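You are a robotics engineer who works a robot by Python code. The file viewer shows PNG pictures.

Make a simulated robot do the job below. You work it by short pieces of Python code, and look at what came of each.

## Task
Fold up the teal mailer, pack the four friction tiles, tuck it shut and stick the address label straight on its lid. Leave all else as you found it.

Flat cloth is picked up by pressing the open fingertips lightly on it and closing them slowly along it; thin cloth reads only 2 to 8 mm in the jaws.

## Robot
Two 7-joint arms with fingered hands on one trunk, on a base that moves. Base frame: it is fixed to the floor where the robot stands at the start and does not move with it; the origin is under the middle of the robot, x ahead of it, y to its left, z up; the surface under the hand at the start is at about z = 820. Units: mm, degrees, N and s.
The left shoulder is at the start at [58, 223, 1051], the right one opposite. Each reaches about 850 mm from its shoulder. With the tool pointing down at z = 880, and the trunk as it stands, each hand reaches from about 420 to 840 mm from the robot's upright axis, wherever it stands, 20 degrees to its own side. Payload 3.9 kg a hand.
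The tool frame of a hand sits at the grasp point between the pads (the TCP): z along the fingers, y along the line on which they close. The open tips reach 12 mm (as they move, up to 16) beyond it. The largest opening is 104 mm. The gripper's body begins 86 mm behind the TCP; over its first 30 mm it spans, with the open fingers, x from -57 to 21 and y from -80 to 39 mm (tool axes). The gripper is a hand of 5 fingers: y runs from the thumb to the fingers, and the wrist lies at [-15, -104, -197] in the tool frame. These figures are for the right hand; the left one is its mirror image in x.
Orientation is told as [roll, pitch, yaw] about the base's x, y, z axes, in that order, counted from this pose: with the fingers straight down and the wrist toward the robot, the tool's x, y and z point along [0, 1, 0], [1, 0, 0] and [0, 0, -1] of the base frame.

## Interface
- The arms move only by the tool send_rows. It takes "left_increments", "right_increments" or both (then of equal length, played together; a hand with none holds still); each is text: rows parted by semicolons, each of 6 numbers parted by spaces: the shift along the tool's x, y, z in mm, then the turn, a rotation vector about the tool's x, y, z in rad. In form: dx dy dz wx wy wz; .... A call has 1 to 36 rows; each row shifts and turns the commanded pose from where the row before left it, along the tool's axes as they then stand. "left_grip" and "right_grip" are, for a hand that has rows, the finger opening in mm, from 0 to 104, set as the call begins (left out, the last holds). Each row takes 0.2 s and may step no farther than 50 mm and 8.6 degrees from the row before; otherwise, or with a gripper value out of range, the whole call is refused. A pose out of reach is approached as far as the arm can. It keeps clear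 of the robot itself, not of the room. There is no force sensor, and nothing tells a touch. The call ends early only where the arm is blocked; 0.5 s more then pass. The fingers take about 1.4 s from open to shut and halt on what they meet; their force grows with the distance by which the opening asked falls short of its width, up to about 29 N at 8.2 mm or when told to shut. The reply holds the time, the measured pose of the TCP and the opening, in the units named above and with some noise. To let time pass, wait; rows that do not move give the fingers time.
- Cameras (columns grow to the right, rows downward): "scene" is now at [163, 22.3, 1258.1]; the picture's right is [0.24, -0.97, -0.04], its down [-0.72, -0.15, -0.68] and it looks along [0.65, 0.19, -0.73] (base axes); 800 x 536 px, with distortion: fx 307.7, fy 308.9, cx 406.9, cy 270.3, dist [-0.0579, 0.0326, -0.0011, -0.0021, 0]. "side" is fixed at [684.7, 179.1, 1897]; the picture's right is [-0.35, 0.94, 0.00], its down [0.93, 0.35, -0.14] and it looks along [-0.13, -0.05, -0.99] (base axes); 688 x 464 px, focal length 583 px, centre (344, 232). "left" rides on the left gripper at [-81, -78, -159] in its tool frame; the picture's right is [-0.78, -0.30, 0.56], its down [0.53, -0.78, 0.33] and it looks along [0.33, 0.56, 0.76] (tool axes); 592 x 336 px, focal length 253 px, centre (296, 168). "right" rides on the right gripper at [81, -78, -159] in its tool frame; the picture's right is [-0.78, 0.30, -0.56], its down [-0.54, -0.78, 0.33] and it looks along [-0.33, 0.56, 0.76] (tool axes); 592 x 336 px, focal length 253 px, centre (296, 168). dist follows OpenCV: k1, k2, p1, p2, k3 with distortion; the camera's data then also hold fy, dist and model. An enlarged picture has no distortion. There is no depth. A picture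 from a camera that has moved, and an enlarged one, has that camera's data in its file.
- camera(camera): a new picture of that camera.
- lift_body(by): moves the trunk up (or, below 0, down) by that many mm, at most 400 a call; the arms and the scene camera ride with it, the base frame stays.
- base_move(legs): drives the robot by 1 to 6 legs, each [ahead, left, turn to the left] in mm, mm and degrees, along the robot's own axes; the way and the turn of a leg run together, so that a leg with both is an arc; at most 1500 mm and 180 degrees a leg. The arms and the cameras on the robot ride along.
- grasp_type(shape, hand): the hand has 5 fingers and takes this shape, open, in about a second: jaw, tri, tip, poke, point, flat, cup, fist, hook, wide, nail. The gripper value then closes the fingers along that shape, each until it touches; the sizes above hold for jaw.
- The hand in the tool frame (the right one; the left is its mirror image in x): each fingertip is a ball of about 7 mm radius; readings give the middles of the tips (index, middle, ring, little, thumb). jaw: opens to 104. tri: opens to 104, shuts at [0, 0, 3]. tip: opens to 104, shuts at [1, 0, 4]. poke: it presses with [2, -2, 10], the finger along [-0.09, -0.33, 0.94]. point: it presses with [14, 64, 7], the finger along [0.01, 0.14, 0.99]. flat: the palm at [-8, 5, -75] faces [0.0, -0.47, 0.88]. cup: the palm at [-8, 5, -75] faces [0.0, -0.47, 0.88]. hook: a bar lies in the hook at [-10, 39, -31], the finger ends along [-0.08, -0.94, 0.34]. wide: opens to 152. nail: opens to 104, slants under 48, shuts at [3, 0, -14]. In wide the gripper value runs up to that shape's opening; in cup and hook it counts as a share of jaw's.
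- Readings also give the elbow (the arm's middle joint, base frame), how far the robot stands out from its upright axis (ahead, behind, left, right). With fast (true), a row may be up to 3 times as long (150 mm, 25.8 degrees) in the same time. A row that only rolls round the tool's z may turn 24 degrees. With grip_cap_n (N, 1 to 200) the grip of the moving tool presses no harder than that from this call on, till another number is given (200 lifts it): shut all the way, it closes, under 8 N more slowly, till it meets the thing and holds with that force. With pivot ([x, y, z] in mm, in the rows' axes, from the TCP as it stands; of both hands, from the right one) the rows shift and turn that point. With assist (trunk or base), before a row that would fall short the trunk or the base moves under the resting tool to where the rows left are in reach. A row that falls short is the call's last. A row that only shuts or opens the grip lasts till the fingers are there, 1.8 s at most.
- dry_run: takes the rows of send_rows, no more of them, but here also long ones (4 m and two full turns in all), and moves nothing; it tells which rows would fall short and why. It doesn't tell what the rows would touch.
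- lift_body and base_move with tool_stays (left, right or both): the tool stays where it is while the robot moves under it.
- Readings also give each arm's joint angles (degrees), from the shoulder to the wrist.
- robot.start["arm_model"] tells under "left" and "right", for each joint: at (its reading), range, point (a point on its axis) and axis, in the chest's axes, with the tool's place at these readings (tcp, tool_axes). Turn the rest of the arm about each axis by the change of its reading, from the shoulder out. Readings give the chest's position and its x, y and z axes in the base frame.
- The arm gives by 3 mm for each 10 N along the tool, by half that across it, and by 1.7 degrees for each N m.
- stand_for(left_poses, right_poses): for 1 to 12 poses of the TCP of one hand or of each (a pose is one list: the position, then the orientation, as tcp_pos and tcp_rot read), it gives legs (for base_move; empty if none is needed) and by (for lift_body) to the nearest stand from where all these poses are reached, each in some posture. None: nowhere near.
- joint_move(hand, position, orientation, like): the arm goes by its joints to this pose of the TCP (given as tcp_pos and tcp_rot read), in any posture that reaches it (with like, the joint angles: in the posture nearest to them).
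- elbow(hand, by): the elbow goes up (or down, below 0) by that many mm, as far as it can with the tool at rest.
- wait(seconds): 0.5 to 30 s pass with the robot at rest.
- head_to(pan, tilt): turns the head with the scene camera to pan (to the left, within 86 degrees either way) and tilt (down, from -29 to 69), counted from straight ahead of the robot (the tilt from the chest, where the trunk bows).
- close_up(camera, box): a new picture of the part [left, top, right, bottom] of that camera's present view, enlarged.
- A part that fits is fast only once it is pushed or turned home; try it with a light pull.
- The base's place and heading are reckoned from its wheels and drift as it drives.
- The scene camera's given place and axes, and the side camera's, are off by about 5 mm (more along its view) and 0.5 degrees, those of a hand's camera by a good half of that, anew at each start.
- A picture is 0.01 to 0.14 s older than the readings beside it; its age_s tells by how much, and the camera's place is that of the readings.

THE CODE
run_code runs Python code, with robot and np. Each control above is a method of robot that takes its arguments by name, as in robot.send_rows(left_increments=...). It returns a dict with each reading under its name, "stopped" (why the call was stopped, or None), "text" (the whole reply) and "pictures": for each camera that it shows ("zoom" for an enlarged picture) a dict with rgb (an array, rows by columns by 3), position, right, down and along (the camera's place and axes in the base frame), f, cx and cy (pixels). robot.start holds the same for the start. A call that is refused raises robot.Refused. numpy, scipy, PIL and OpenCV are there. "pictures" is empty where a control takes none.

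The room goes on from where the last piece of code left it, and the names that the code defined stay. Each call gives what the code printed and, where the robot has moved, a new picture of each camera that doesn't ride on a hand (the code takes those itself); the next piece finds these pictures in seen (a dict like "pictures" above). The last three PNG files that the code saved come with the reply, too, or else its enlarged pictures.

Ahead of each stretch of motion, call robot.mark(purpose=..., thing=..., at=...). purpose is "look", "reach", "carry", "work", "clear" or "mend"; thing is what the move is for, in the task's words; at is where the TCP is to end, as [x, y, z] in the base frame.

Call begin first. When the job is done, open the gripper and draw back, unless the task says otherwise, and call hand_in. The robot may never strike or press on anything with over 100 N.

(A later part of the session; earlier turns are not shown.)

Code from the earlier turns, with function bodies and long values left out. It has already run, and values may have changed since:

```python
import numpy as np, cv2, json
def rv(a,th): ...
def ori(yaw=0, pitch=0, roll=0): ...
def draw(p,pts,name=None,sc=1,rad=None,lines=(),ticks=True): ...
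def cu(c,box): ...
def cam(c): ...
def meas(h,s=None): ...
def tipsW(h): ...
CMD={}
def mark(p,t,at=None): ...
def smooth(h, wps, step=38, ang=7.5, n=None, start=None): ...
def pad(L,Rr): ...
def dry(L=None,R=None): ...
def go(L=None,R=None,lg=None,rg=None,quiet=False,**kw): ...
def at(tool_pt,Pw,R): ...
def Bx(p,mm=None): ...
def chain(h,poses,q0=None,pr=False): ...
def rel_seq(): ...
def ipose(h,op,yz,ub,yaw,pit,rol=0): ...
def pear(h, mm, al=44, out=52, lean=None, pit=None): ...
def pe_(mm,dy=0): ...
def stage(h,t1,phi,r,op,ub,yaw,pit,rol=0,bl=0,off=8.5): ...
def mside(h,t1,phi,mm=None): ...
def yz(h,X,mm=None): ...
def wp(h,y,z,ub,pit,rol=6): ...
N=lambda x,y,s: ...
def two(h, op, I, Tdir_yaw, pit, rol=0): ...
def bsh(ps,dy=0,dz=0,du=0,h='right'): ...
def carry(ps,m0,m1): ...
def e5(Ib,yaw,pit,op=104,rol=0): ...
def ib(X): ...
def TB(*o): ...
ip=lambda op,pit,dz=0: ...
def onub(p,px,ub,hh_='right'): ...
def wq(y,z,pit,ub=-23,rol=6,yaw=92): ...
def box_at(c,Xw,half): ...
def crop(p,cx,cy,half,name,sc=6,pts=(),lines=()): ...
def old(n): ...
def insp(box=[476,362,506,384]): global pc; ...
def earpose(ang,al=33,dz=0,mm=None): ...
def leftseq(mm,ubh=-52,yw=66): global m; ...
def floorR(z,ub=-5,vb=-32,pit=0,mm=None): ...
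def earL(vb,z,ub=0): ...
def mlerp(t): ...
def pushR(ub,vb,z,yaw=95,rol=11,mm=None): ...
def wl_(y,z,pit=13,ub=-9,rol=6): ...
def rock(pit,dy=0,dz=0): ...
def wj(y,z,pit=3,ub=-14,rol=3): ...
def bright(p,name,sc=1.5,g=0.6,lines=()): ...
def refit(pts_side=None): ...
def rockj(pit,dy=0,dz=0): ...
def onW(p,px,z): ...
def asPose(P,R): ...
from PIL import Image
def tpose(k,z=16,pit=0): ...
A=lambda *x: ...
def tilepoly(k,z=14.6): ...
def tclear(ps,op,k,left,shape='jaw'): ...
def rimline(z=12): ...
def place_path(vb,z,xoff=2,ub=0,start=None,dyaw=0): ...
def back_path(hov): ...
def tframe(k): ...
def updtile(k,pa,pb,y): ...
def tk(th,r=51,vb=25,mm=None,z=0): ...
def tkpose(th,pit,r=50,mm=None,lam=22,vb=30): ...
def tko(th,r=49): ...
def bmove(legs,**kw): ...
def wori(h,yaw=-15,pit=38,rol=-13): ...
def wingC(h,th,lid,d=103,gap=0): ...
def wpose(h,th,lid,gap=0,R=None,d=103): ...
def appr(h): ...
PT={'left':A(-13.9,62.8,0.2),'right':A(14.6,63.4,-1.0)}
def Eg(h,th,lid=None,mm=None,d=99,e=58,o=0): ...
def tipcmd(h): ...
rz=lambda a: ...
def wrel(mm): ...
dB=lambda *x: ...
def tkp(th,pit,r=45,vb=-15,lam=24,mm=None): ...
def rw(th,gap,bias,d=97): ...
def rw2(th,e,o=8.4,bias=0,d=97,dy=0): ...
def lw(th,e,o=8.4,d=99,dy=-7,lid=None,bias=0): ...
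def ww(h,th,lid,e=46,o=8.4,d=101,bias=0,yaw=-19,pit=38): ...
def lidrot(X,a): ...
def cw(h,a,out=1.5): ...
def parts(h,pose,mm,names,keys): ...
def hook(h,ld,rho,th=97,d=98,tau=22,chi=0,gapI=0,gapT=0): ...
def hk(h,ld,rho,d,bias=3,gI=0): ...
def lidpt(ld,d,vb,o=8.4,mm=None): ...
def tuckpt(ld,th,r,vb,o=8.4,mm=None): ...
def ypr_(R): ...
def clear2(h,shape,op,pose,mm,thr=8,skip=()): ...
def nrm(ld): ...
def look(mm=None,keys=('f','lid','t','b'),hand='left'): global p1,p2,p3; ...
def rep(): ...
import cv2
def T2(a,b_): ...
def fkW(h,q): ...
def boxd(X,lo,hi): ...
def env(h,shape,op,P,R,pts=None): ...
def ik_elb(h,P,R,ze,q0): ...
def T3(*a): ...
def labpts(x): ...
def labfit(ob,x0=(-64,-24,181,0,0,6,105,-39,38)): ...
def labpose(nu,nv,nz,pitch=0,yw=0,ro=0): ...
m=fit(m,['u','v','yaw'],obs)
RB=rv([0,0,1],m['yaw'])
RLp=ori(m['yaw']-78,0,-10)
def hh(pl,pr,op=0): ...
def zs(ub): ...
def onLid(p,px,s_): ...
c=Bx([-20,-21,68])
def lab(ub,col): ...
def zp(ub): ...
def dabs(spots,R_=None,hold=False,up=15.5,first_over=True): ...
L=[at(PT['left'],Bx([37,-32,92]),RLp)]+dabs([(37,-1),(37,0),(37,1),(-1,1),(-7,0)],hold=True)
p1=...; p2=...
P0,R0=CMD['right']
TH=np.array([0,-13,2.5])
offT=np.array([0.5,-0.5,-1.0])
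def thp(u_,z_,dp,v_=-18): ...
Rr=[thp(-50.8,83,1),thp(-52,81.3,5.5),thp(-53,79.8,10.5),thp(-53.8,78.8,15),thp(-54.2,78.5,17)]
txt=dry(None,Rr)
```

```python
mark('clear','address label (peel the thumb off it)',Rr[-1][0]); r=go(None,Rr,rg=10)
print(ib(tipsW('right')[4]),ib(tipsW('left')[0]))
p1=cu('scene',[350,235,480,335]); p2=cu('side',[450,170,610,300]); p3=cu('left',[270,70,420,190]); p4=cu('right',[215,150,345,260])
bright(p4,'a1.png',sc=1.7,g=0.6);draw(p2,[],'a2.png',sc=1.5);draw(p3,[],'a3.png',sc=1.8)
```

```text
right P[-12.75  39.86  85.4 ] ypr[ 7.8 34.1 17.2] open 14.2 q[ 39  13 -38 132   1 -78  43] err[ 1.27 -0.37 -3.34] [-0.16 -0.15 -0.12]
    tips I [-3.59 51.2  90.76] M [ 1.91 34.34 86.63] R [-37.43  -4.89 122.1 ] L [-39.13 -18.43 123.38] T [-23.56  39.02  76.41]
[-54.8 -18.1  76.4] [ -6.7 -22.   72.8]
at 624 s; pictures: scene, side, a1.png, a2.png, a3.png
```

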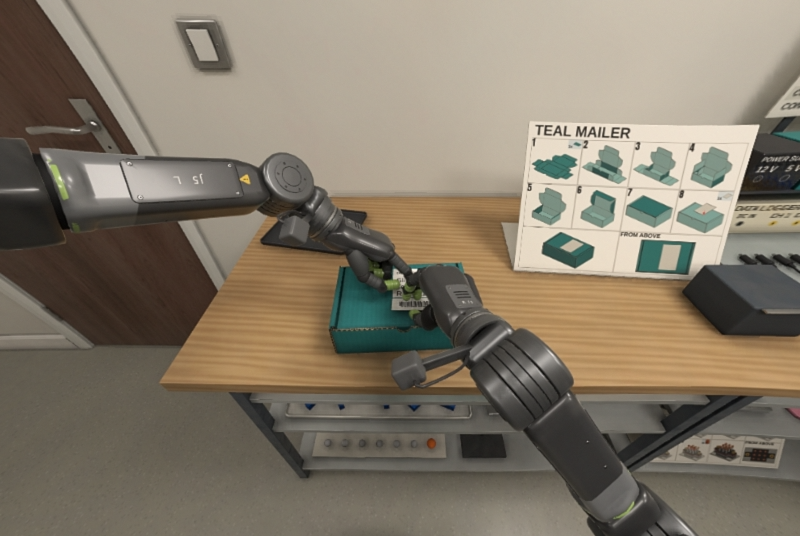

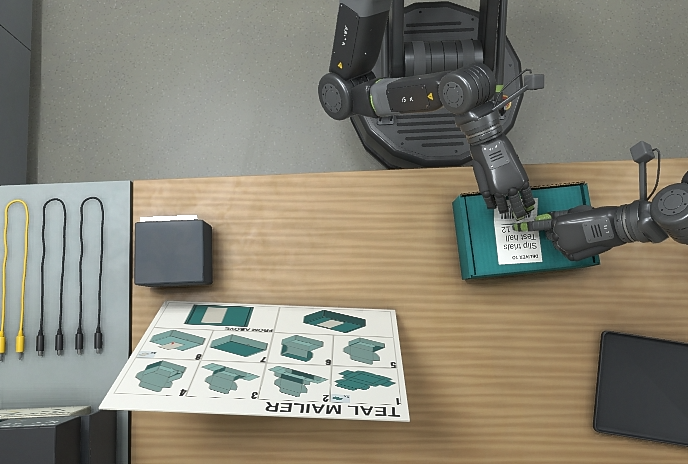

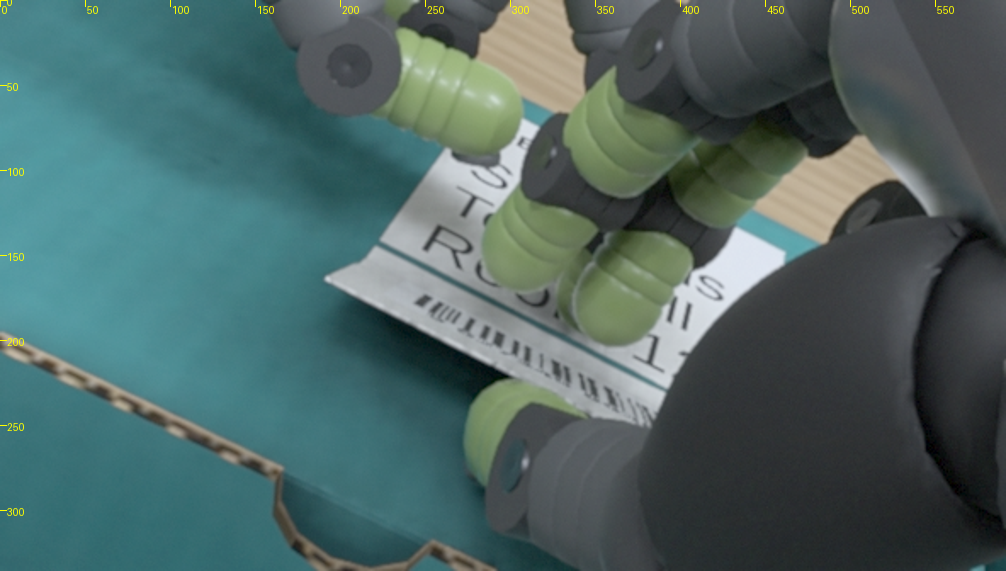

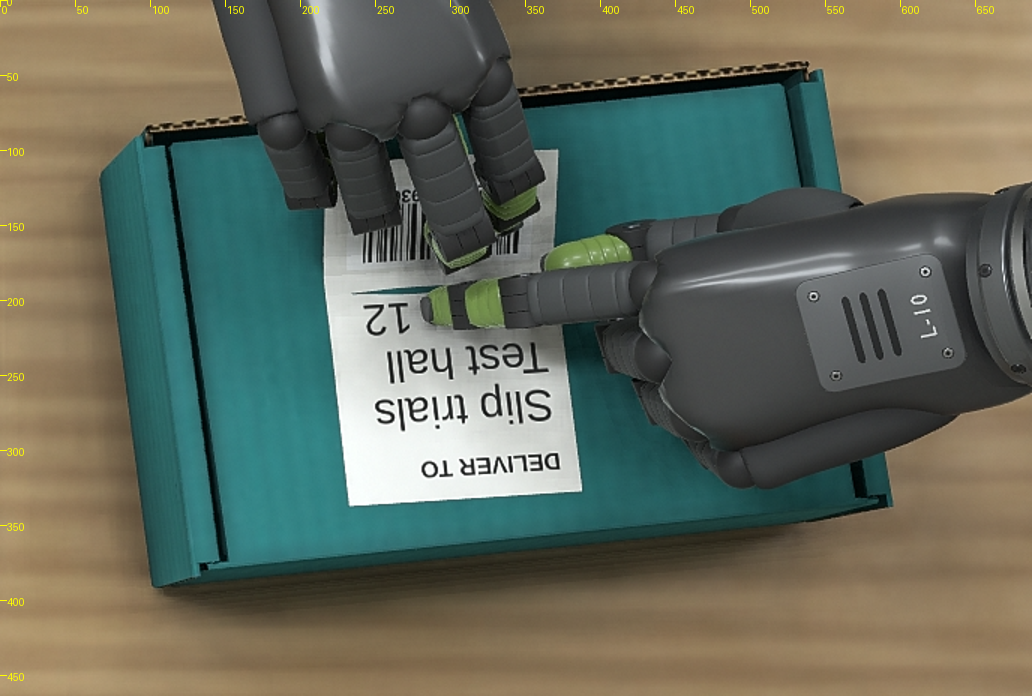

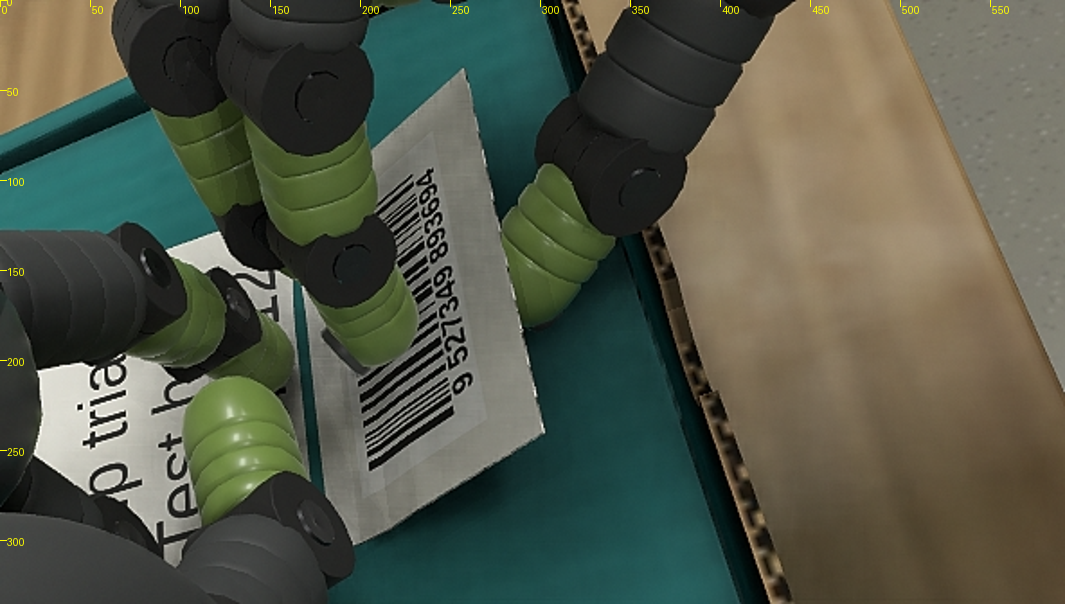

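```python
P0,R0=CMD['right']
Rr=[(P0+dB(*d_),R0) for d_ in ((-1.5,0,0.6),(-5,0,2),(-9.5,0,4),(-13,0,6))]
for b_ in Rr: print(clear2('right','tri',14,(b_[0]+[1,0,-2.5],b_[1]),m,thr=12))
mark('clear','address label (peel the thumb off it)',Rr[-1][0]); r=go(None,Rr)
print(ib(tipsW('right')[4]),ib(tipsW('left')[0]))
p1=cu('scene',[350,235,480,335]); p2=cu('side',[450,170,610,300]); p3=cu('left',[270,70,420,190]); p4=cu('right',[215,150,345,260])
bright(p4,'a1.png',sc=1.7,g=0.6);draw(p2,[],'a2.png',sc=1.5);draw(p3,[],'a3.png',sc=1.8)
```

```text
f:T8 lid:T0 t:T7
f:T7 lid:T2 t:T6
f:T7 lid:T4 t:T5
f:T6 lid:T6 t:T6
right P[-25.26  39.26  91.6 ] ypr[ 7.9 34.3 17.1] open 11.6 q[ 39  13 -38 134   0 -81  43] err[ 1.74 -0.29 -3.14] [-0.21 -0.36 -0.08]
    tips I [-16.13  50.61  96.99] M [-10.6   33.76  92.89] R [-51.25  -5.07 125.66] L [-50.94 -17.2  126.07] T [-34.8   39.15  82.05]
[-66.  -17.4  82. ] [ -6.8 -22.3  72.4]
at 626 s; pictures: scene, side, a1.png, a2.png, a3.png
```

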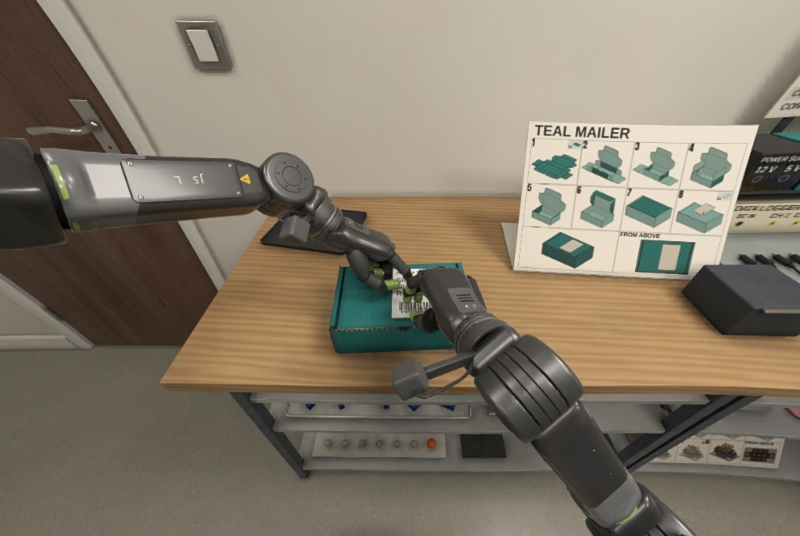

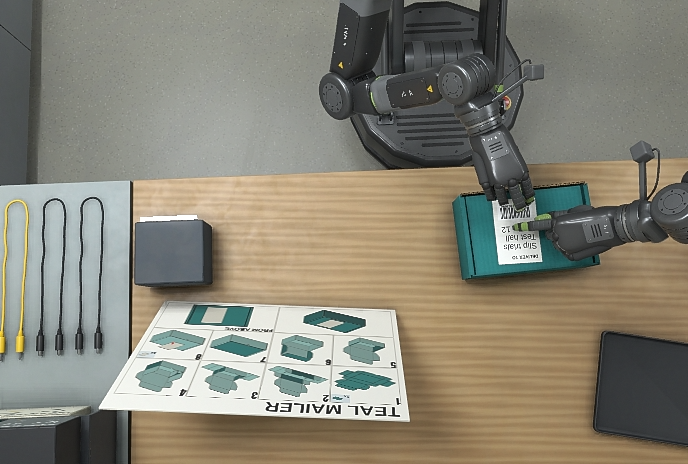

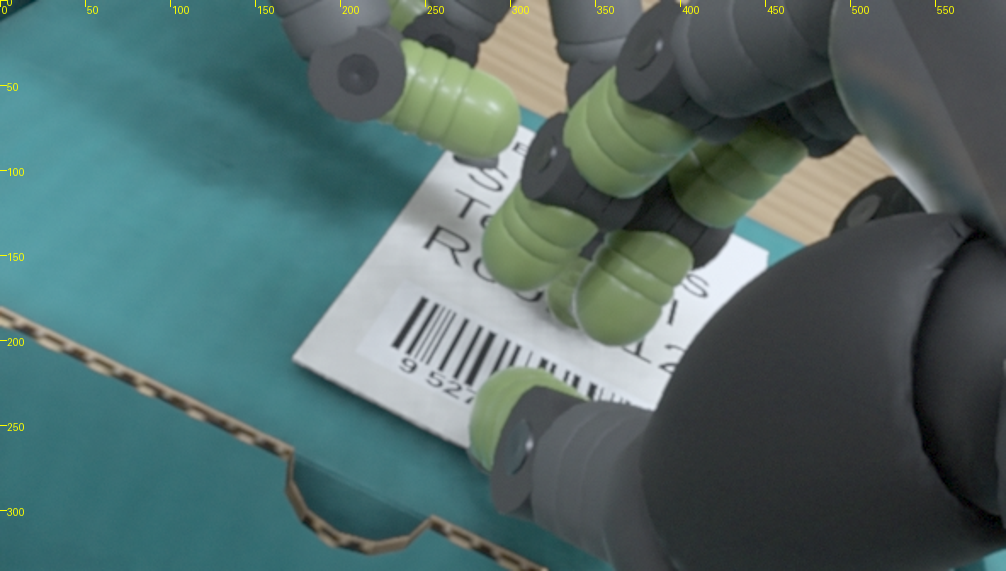

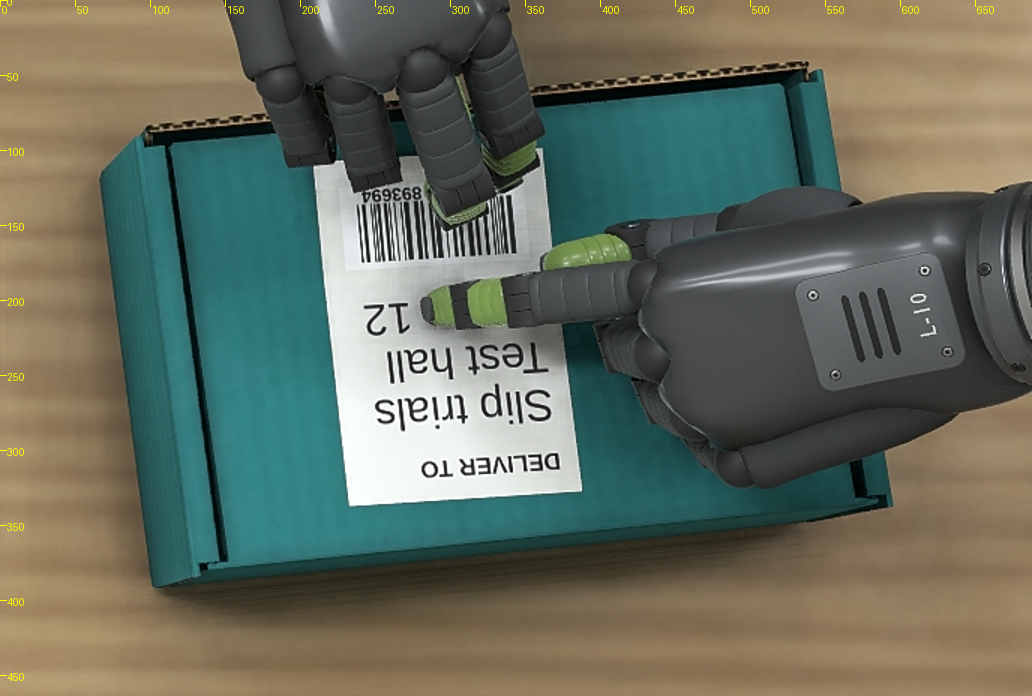

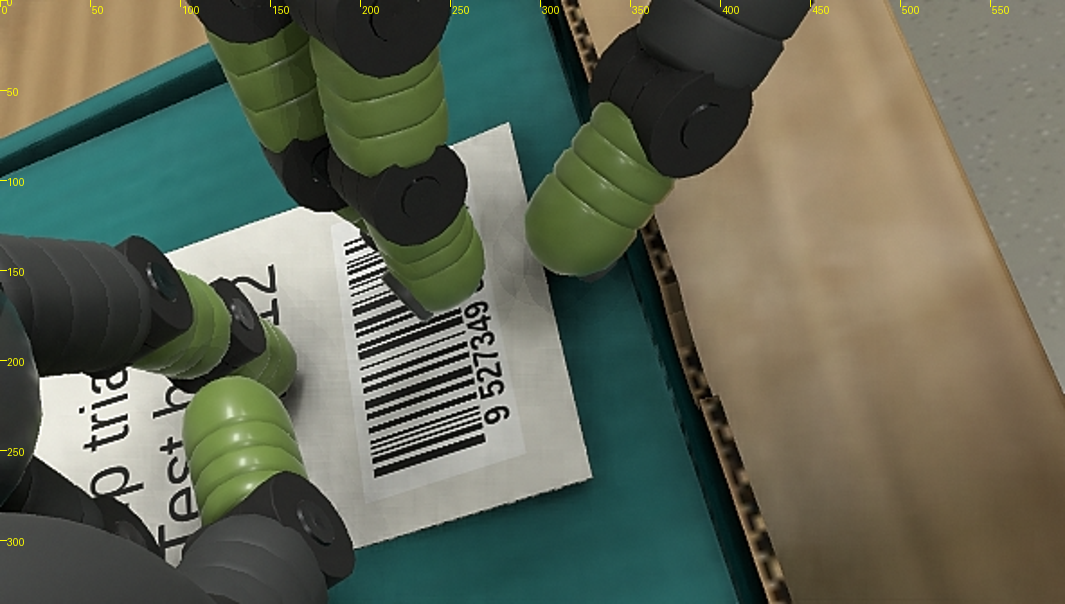

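```python
P0,R0=CMD['right']
Rr=smooth('right',[(P0+dB(-14,-6,22),R0),(np.array([-66,-50,150.]),ori(16,42,10)),(np.array([-78,-130,165.]),ori(20,48,4))],step=26,ang=5)
q=lab(-7,0)
L=[at(PT['left'],Bx([q[0],q[1],zp(-7)+dz]),RLp) for dz in (4,11)]+dabs([(-2,-1),(-41,-1),(-41,0),(-41,1)])
Lp,Rp=pad(L,Rr); print(len(L),len(Rr),[hh(a,b_,12) for a,b_ in zip(Lp,Rp)][:10])
txt=dry(L,Rr); print(txt[:60])
if txt.startswith('every'):
    mark('work','address label (press it on the lid)',L[-1][0]); r=go(L,Rr); print(ib(tipsW('left')[0]))
    p1=cu('scene',[320,235,490,355]); p2=cu('side',[450,170,610,300]); p3=cu('left',[130,40,460,260])
    draw(p1,[],'a1.png',sc=1.3);draw(p2,[],'a2.png',sc=1.5);draw(p3,[],'a3.png',sc=1.8)
```

```text
22 9 ['I-M 34', 'I-M 49', 'I-M 61', 'I-I 81', 'I-I 103', 'I-I 122', 'I-I 139', 'I-I 139', 'I-I 155', 'I-I 158']
right hand would fall short: row 4, 5, 6, 7, 8, 9 (row 4: jo
at 626 s; pictures: scene, side
```

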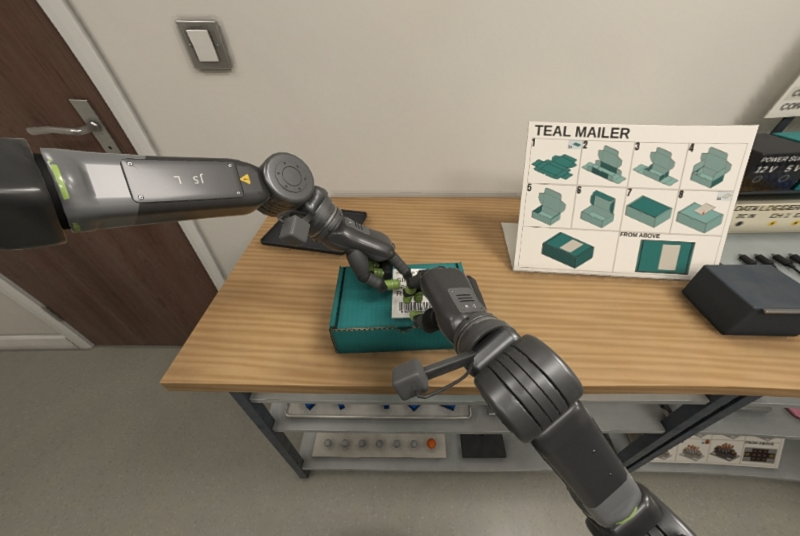

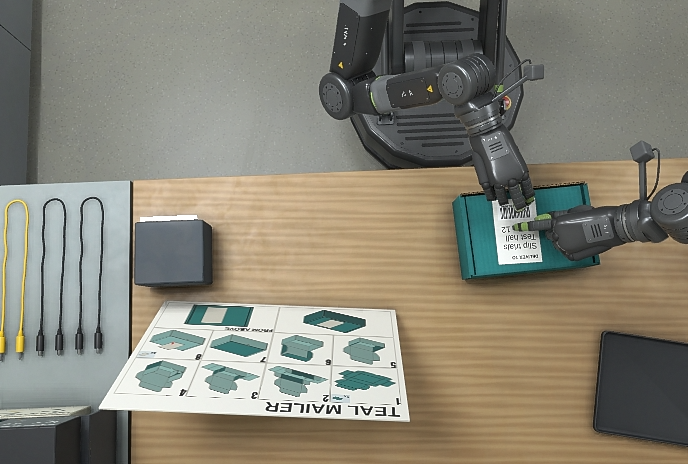

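```python
Rr=smooth('right',[(P0+dB(-8,-8,20),R0),(np.array([-28,-55,140.]),ori(10,42,12)),(np.array([-20,-190,152.]),ori(10,54,6))],step=30,ang=5)
for (P,R),(qq,e) in zip(Rr,chain('right',Rr)): print(P.round(),qq.round(),round(e,1),env('right','tri',12,P,R))
Lp,Rp=pad(L,Rr); print(len(L),len(Rr),[hh(a,b_,12) for a,b_ in zip(Lp,Rp)][:10])
txt=dry(L,Rr); print(txt[:200])
if txt.startswith('every'):
    mark('work','address label (press it on the lid)',L[-1][0]); r=go(L,Rr); print(ib(tipsW('left')[0]))
    p1=cu('scene',[320,235,490,355]); p2=cu('side',[450,170,610,300]); p3=cu('left',[130,40,460,260])
    draw(p1,[],'a1.png',sc=1.3);draw(p2,[],'a2.png',sc=1.5);draw(p3,[],'a3.png',sc=1.8)
```

```text
[-33.  35. 109.] [ 41.  12. -37. 136.   2. -85.  43.] 0.0 {'table': 'T91', 'disp': 'wrist451', 'box': 'T20', 'board': 'L225'}
[-34.  18. 123.] [ 42.  14. -35. 138.   4. -86.  42.] 0.0 {'table': 'T104', 'disp': 'wrist442', 'box': 'T33', 'board': 'L217'}
[-32.  -8. 132.] [ 41.  18. -31. 140.   7. -83.  40.] 0.0 {'table': 'T112', 'disp': 'wrist423', 'box': 'T41', 'board': 'L202'}
[-29. -38. 137.] [ 39.  23. -27. 142.  10. -80.  39.] 0.0 {'table': 'T118', 'disp': 'wrist400', 'box': 'T46', 'board': 'L188'}
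[-27. -66. 142.] [ 36.  28. -22. 143.  13. -75.  38.] 0.0 {'table': 'T122', 'disp': 'wrist379', 'box': 'T50', 'board': 'M178'}
[-26. -93. 145.] [ 33.  32. -17. 144.  15. -70.  37.] 0.3 {'table': 'T125', 'disp': 'palm357', 'box': 'T63', 'board': 'M166'}
[ -24. -120.  148.] [ 29.  37. -12. 144.  17. -63.  37.] 1.1 {'table': 'T128', 'disp': 'palm335', 'box': 'T81', 'board': 'M157'}
[ -22. -147.  150.] [ 23.  40.  -6. 144.  19. -57.  36.] 0.0 {'table': 'T130', 'disp': 'palm312', 'box': 'T103', 'board': 'M152'}
[ -21. -175.  152.] [ 17.  43.  -0. 143.  21. -50.  35.] 0.0 {'table': 'T131', 'disp': 'palm289', 'box': 'T127', 'board': 'M150'}
[ -20. -190.  152.] [ 14.  44.   3. 142.  22. -46.  34.] 0.0 {'table': 'T131', 'disp': 'palm276', 'box': 'T140', 'board': 'M150'}
22 10 ['I-M 34', 'I-I 43', 'I-I 48', 'I-I 68', 'I-I 92', 'I-I 114', 'I-I 135', 'I-I 153', 'I-I 182', 'I-I 199']
every row is in reach
left fingertips at the last pose, as now bent (base frame): [[392.0, 426.0, 895.0], [376.0, 502.0, 948.0], [386.0, 514.0, 949.0], [396.0, 522.0, 952.0], [374.0, 452.0, 922.0]]
ri
left P[-15.17 125.7   72.2 ] ypr[-74.7   0.2  -9.9] open 96.0 q[ 131   33 -130   93  -28   45  133] err[-1.16 -1.53 -1.28] [-0.17 -0.15  0.3 ]
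    tips I [-12.69  62.32  75.22] M [  2.26 138.14 127.44] R [ 16.68 144.68 129.17] L [ 27.69 148.43 131.71] T [-18.72  93.11 101.71]
right P[ -17.65 -190.88  150.8 ] ypr[10.1 53.9  6. ] open 11.6 q[ 13  45   4 142  22 -46  34] err[ 2.35 -0.88 -1.2 ] [-0.02  0.1   0.1 ]
    tips I [  -9.75 -179.81  158.32] M [  -5.04 -197.38  157.56] R [ -58.52 -229.35  176.28] L [ -59.72 -241.36  177.56] T [ -23.24 -191.17  138.52]
[-42.7   4.6  75.2]
at 631 s; pictures: scene, side, a1.png, a2.png, a3.png
```

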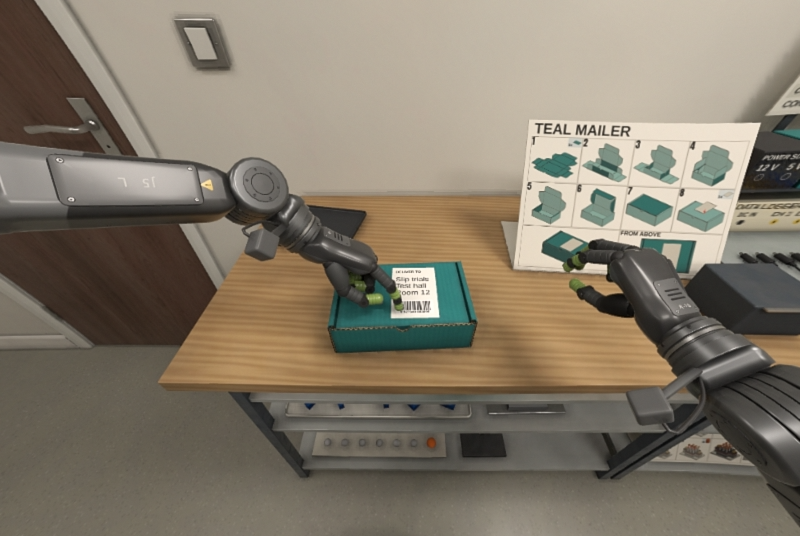

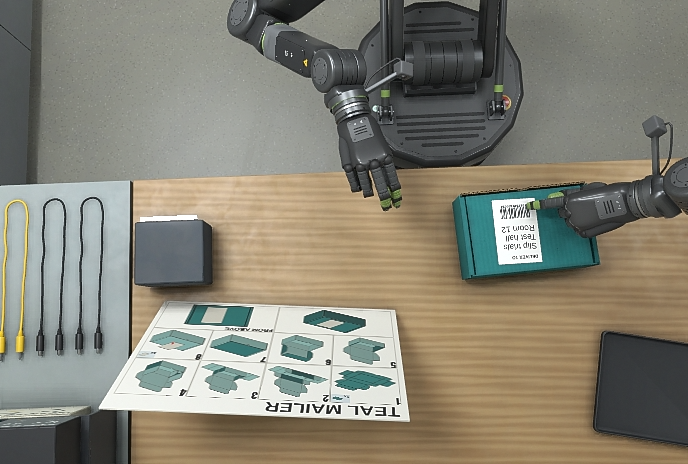

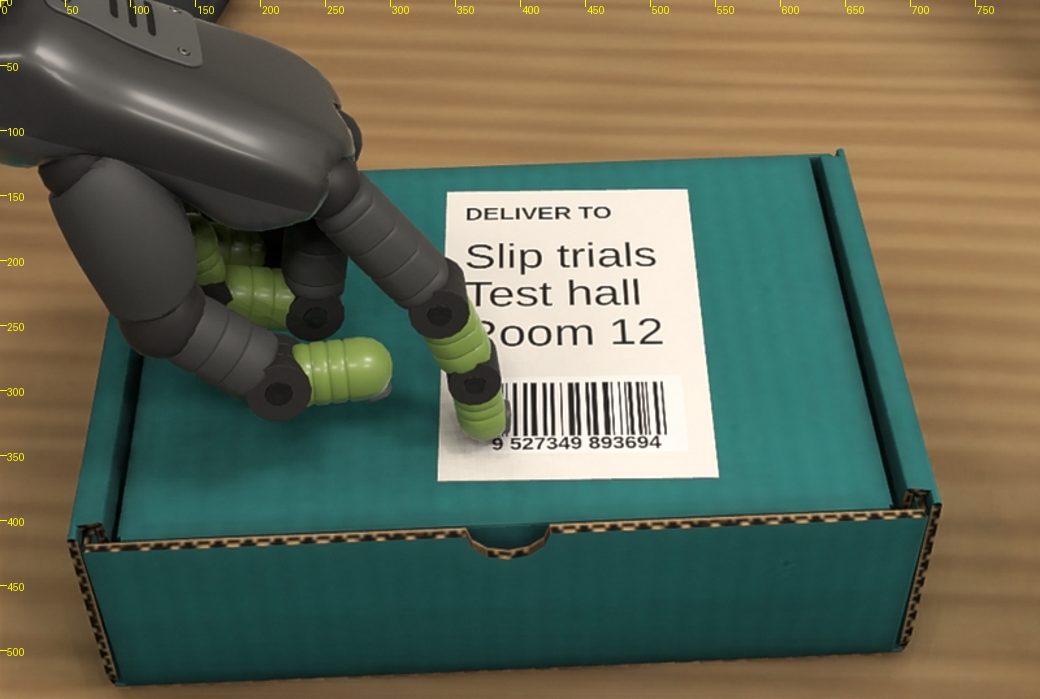

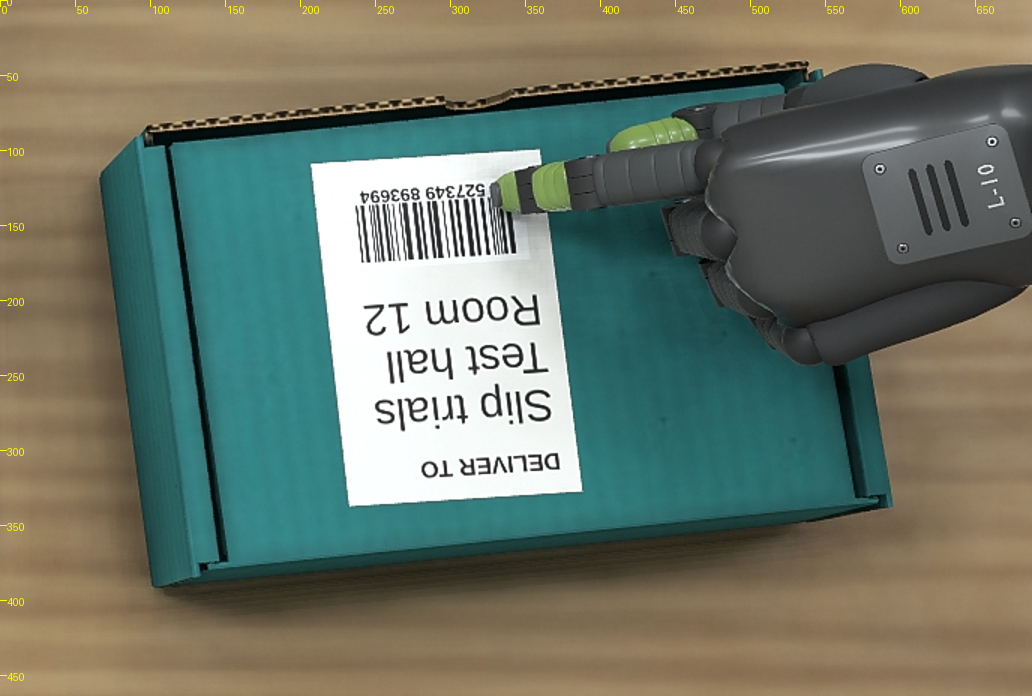

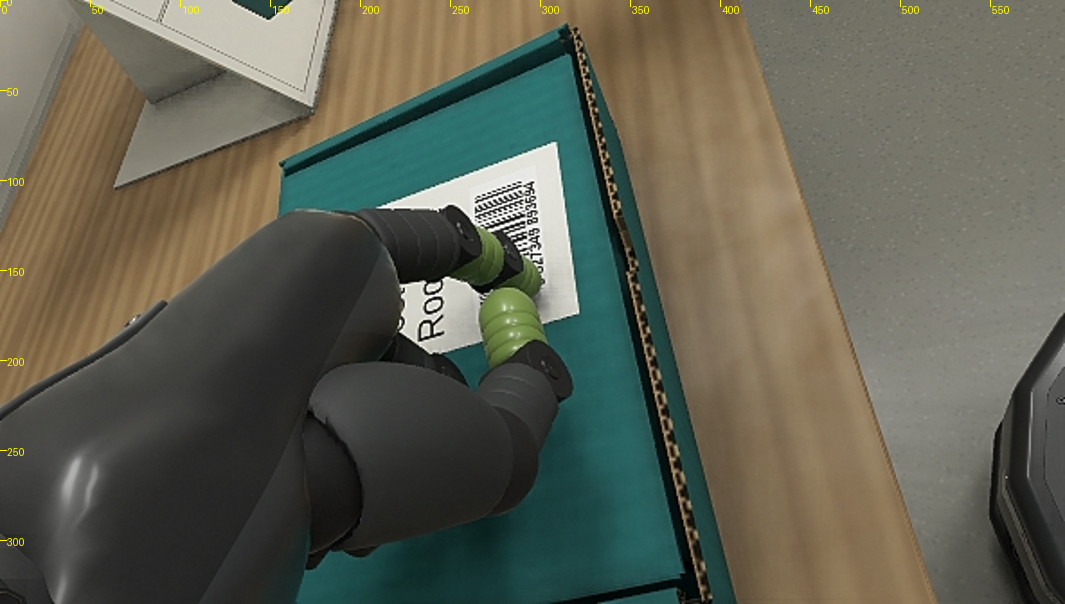

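```python
tl=tipcmd('left')
L=smooth('left',[at(PT['left'],tl+[0,2,28],RLp),at(PT['left'],tl+[-10,70,88],RLp),at(PT['left'],tl+[-25,175,112],ori(m['yaw']-62,6,-10))],step=34)
P0,R0=CMD['right']
Rr=smooth('right',[(P0+[-12,-70,8],R0)],n=len(L))
txt=dry(L,Rr); print(len(L),txt[:100])
for (P,R),(qq,e) in zip(L,chain('left',L)): print(P.round(),qq.round(),round(e,1),clear2('left','point',0,(P,R),m,thr=15))
print(env('right','tri',104,*Rr[-1]))
if txt.startswith('every'):
    mark('clear','teal mailer',L[-1][0]); r=go(L,Rr,lg=104,rg=104)
    p1=cu('scene',[320,240,490,360]); p2=cu('side',[445,170,610,295]); p3=cam('left')
    draw(p1,[],'a1.png',sc=1.3);draw(p2,[],'a2.png',sc=1.6);draw(p3,[],'a3.png',sc=1.8)
```

```text
8 every row is in reach
left fingertips at the last pose, as now bent (base frame): [[300.0, 578.0, 10
[-14. 128.  92.] [ 132.   33. -129.   92.  -27.   48.  134.] 0.0 
[-15. 137. 119.] [ 135.   34. -129.   91.  -26.   52.  134.] 0.0 
[-18. 162. 143.] [ 138.   38. -129.   90.  -26.   56.  134.] 0.0 
[-23. 192. 160.] [ 140.   41. -129.   90.  -26.   61.  132.] 0.0 
[-29. 220. 168.] [ 144.   46. -131.   93.  -27.   60.  134.] 0.0 
[-38. 249. 174.] [ 148.   53. -134.   96.  -29.   60.  137.] 0.0 
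[-49. 280. 178.] [ 152.   59. -136.   99.  -32.   60.  139.] 0.0 
[-56. 298. 179.] [ 155.   63. -138.  100.  -34.   60.  141.] 0.0 
{'table': 'T102', 'disp': 'L222', 'box': 'T205', 'board': 'M135'}
left P[-57.25 296.56 176.6 ] ypr[-58.9   6.1  -9.8] open 96.0 q[ 146   67 -124  101  -41   63  147] err[-0.95 -1.87 -2.33] [ 0.02 -0.22  0.12]
    tips I [-37.94 236.79 185.93] M [-46.86 318.05 230.82] R [-34.86 328.42 232.31] L [-25.42 335.24 234.79] T [-53.49 266.94 209.07]
right P[ -29.84 -259.62  158.8 ] ypr[10.1 53.9  6. ] open 101.1 q[ -4  55  24 138  38 -32  31] err[ 2.16  0.38 -1.2 ] [-0.02  0.1   0.1 ]
    tips I [   5.13 -246.16  203.01] M [  10.21 -260.61  203.69] R [ -70.72 -298.09  184.28] L [ -71.91 -310.11  185.56] T [ -62.37 -264.98  108.21]
at 634 s; pictures: scene, side, a1.png, a2.png, a3.png
```

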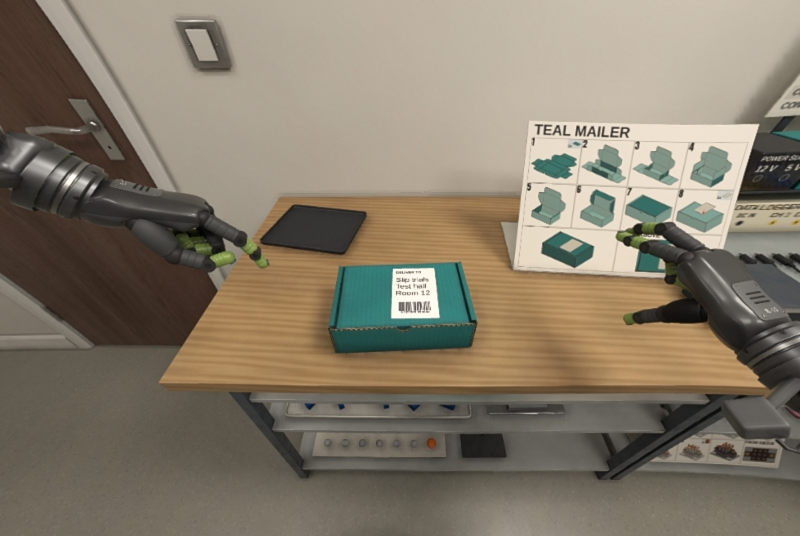

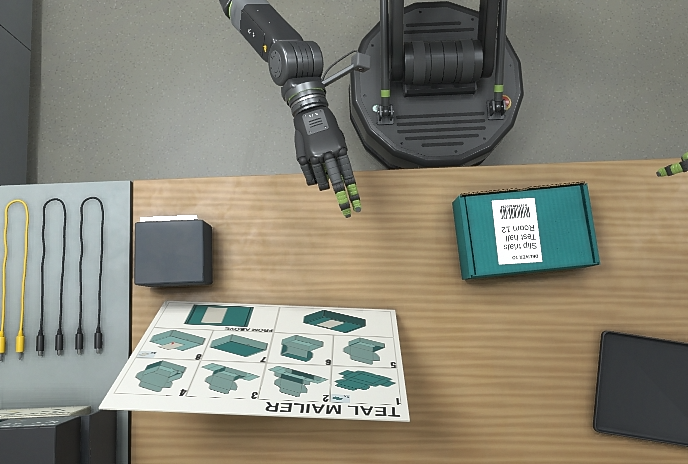

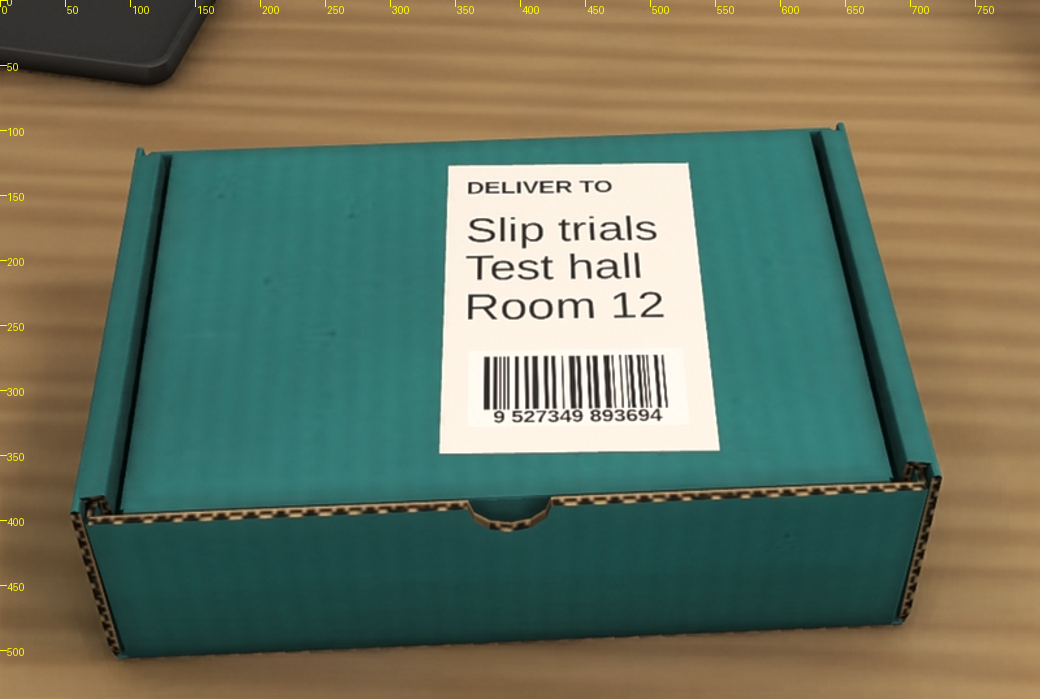

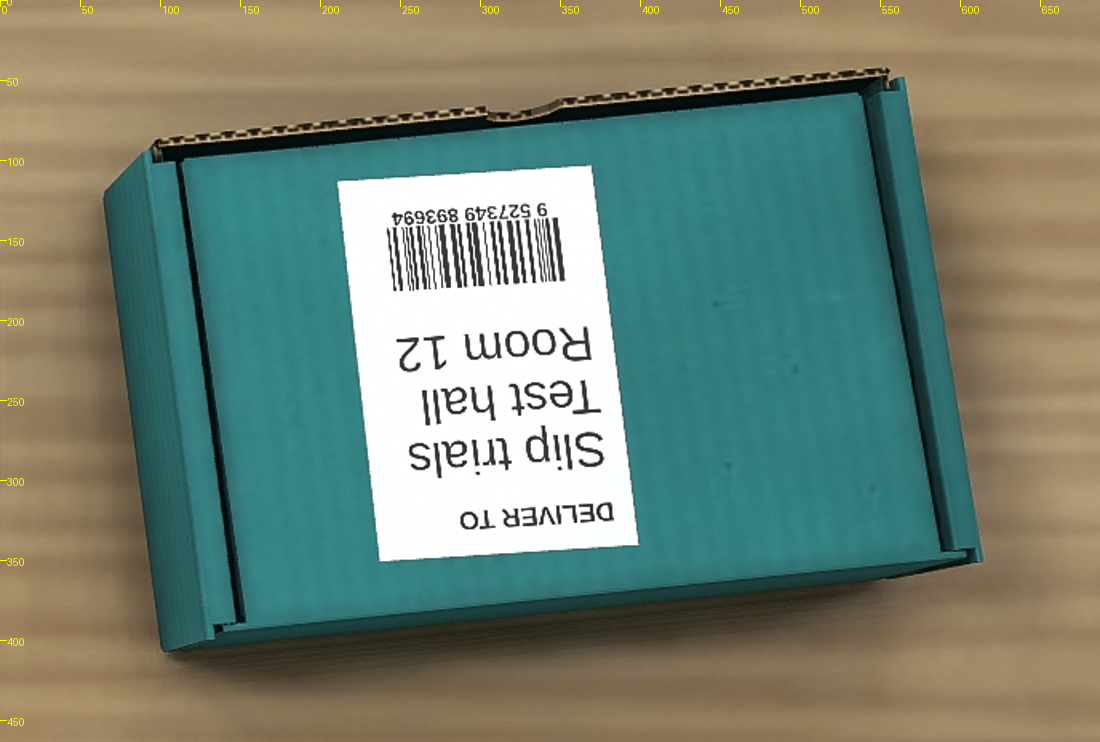

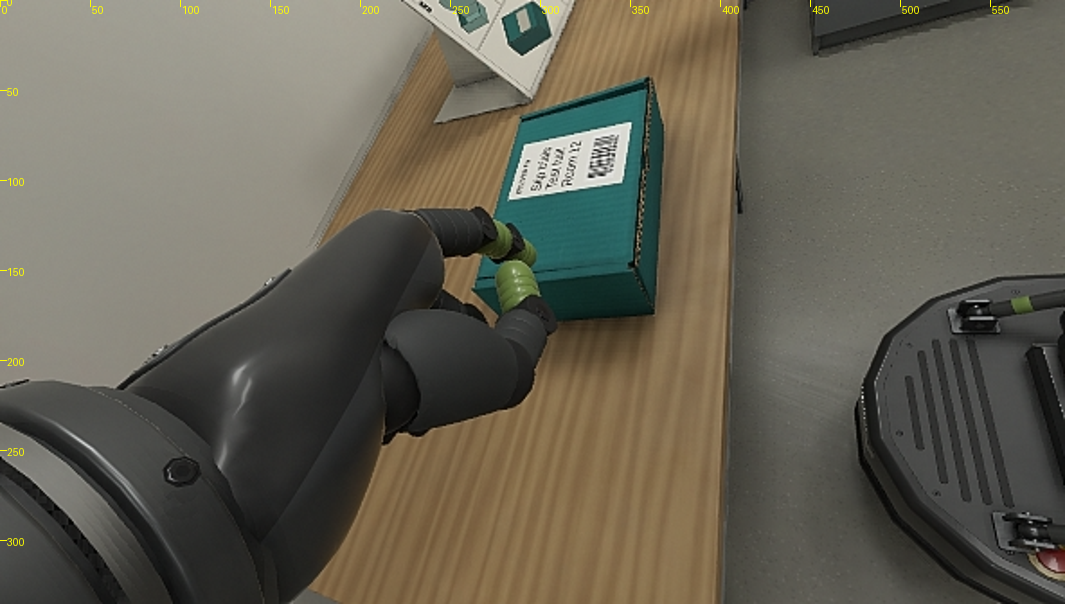

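```python
Hh=cv2.getPerspectiveTransform(np.float32([(245,622),(942,551),(860,93),(184,158)]),np.float32([(69.5,-102),(69.5,102),(-69.5,102),(-69.5,-102)]))
c=cv2.perspectiveTransform(np.float32([[(380,561),(639,545),(592,166),(338,181)]]),Hh)[0]; print(c.round(1),'centre',c.mean(0).round(1))
print('skew',[round(float(np.degrees(np.arctan2(a[1]-b_[1],a[0]-b_[0]))),2) for a,b_ in ((c[0],c[3]),(c[1],c[2]))])
a=robot.start['pictures']['side']['rgb']; b_=robot.camera(camera='side')['pictures']['side']['rgb']
Image.fromarray(np.concatenate([a,b_],1)).save('a1.png')
Image.fromarray(((a.astype(int)+b_)//2).astype(np.uint8)).resize((1032,696)).save('a2.png')
zz=cu('left',[255,30,385,185]); bright(zz,'a3.png',sc=2,g=0.85)
```

```text
[[ 55.9 -60.8]
 [ 58.9  14.6]
 [-55.1  18.5]
 [-58.  -57.4]] centre [  0.4 -21.3]
skew [-1.73, -1.96]
at 634 s; pictures: a1.png, a2.png, a3.png
```

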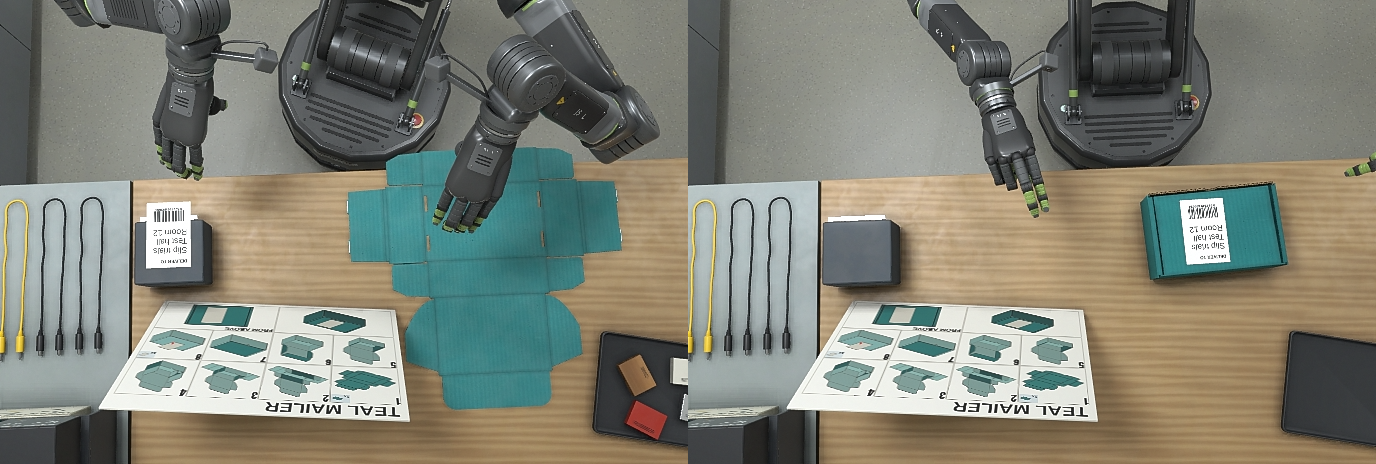

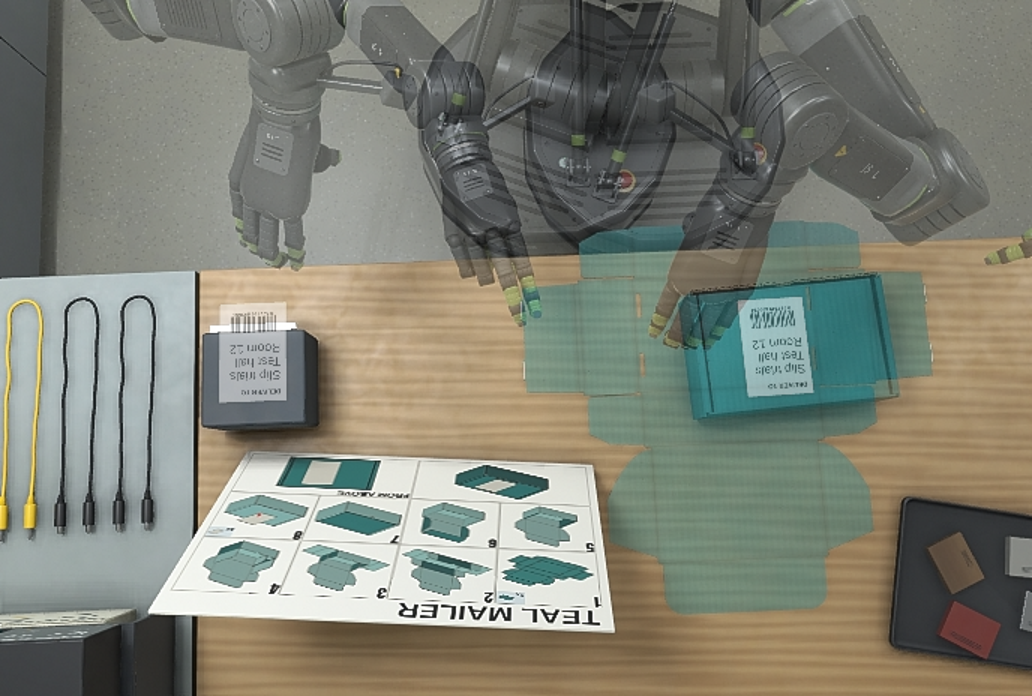

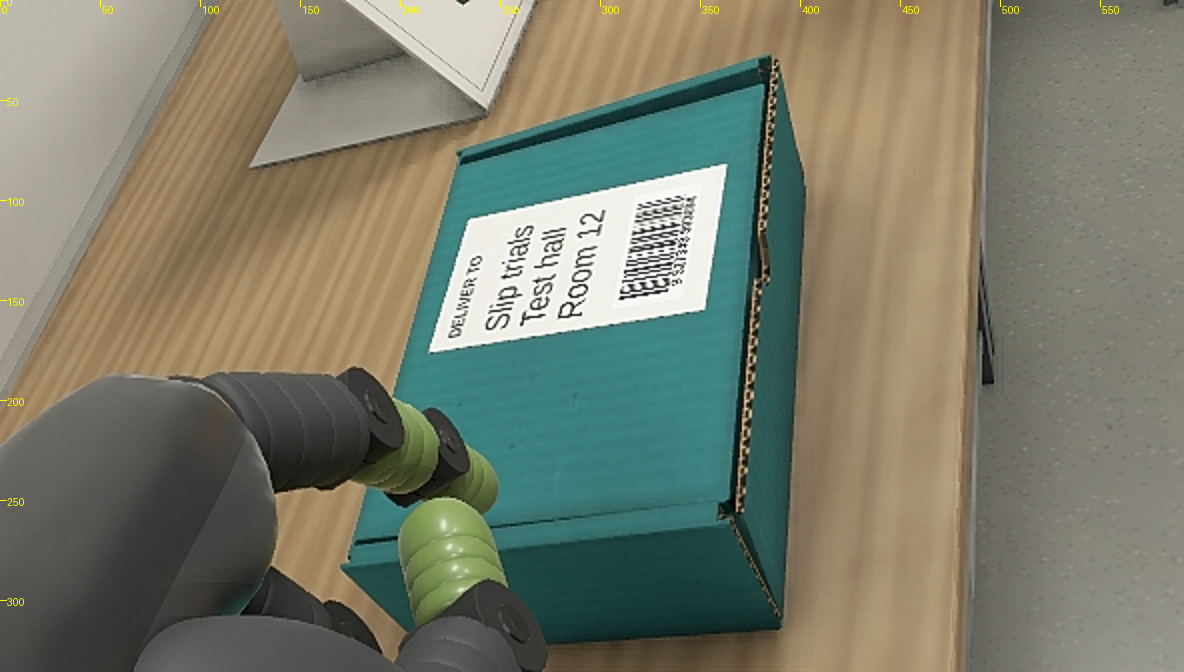

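Request:
hand_in()

```text
Handed in.
```

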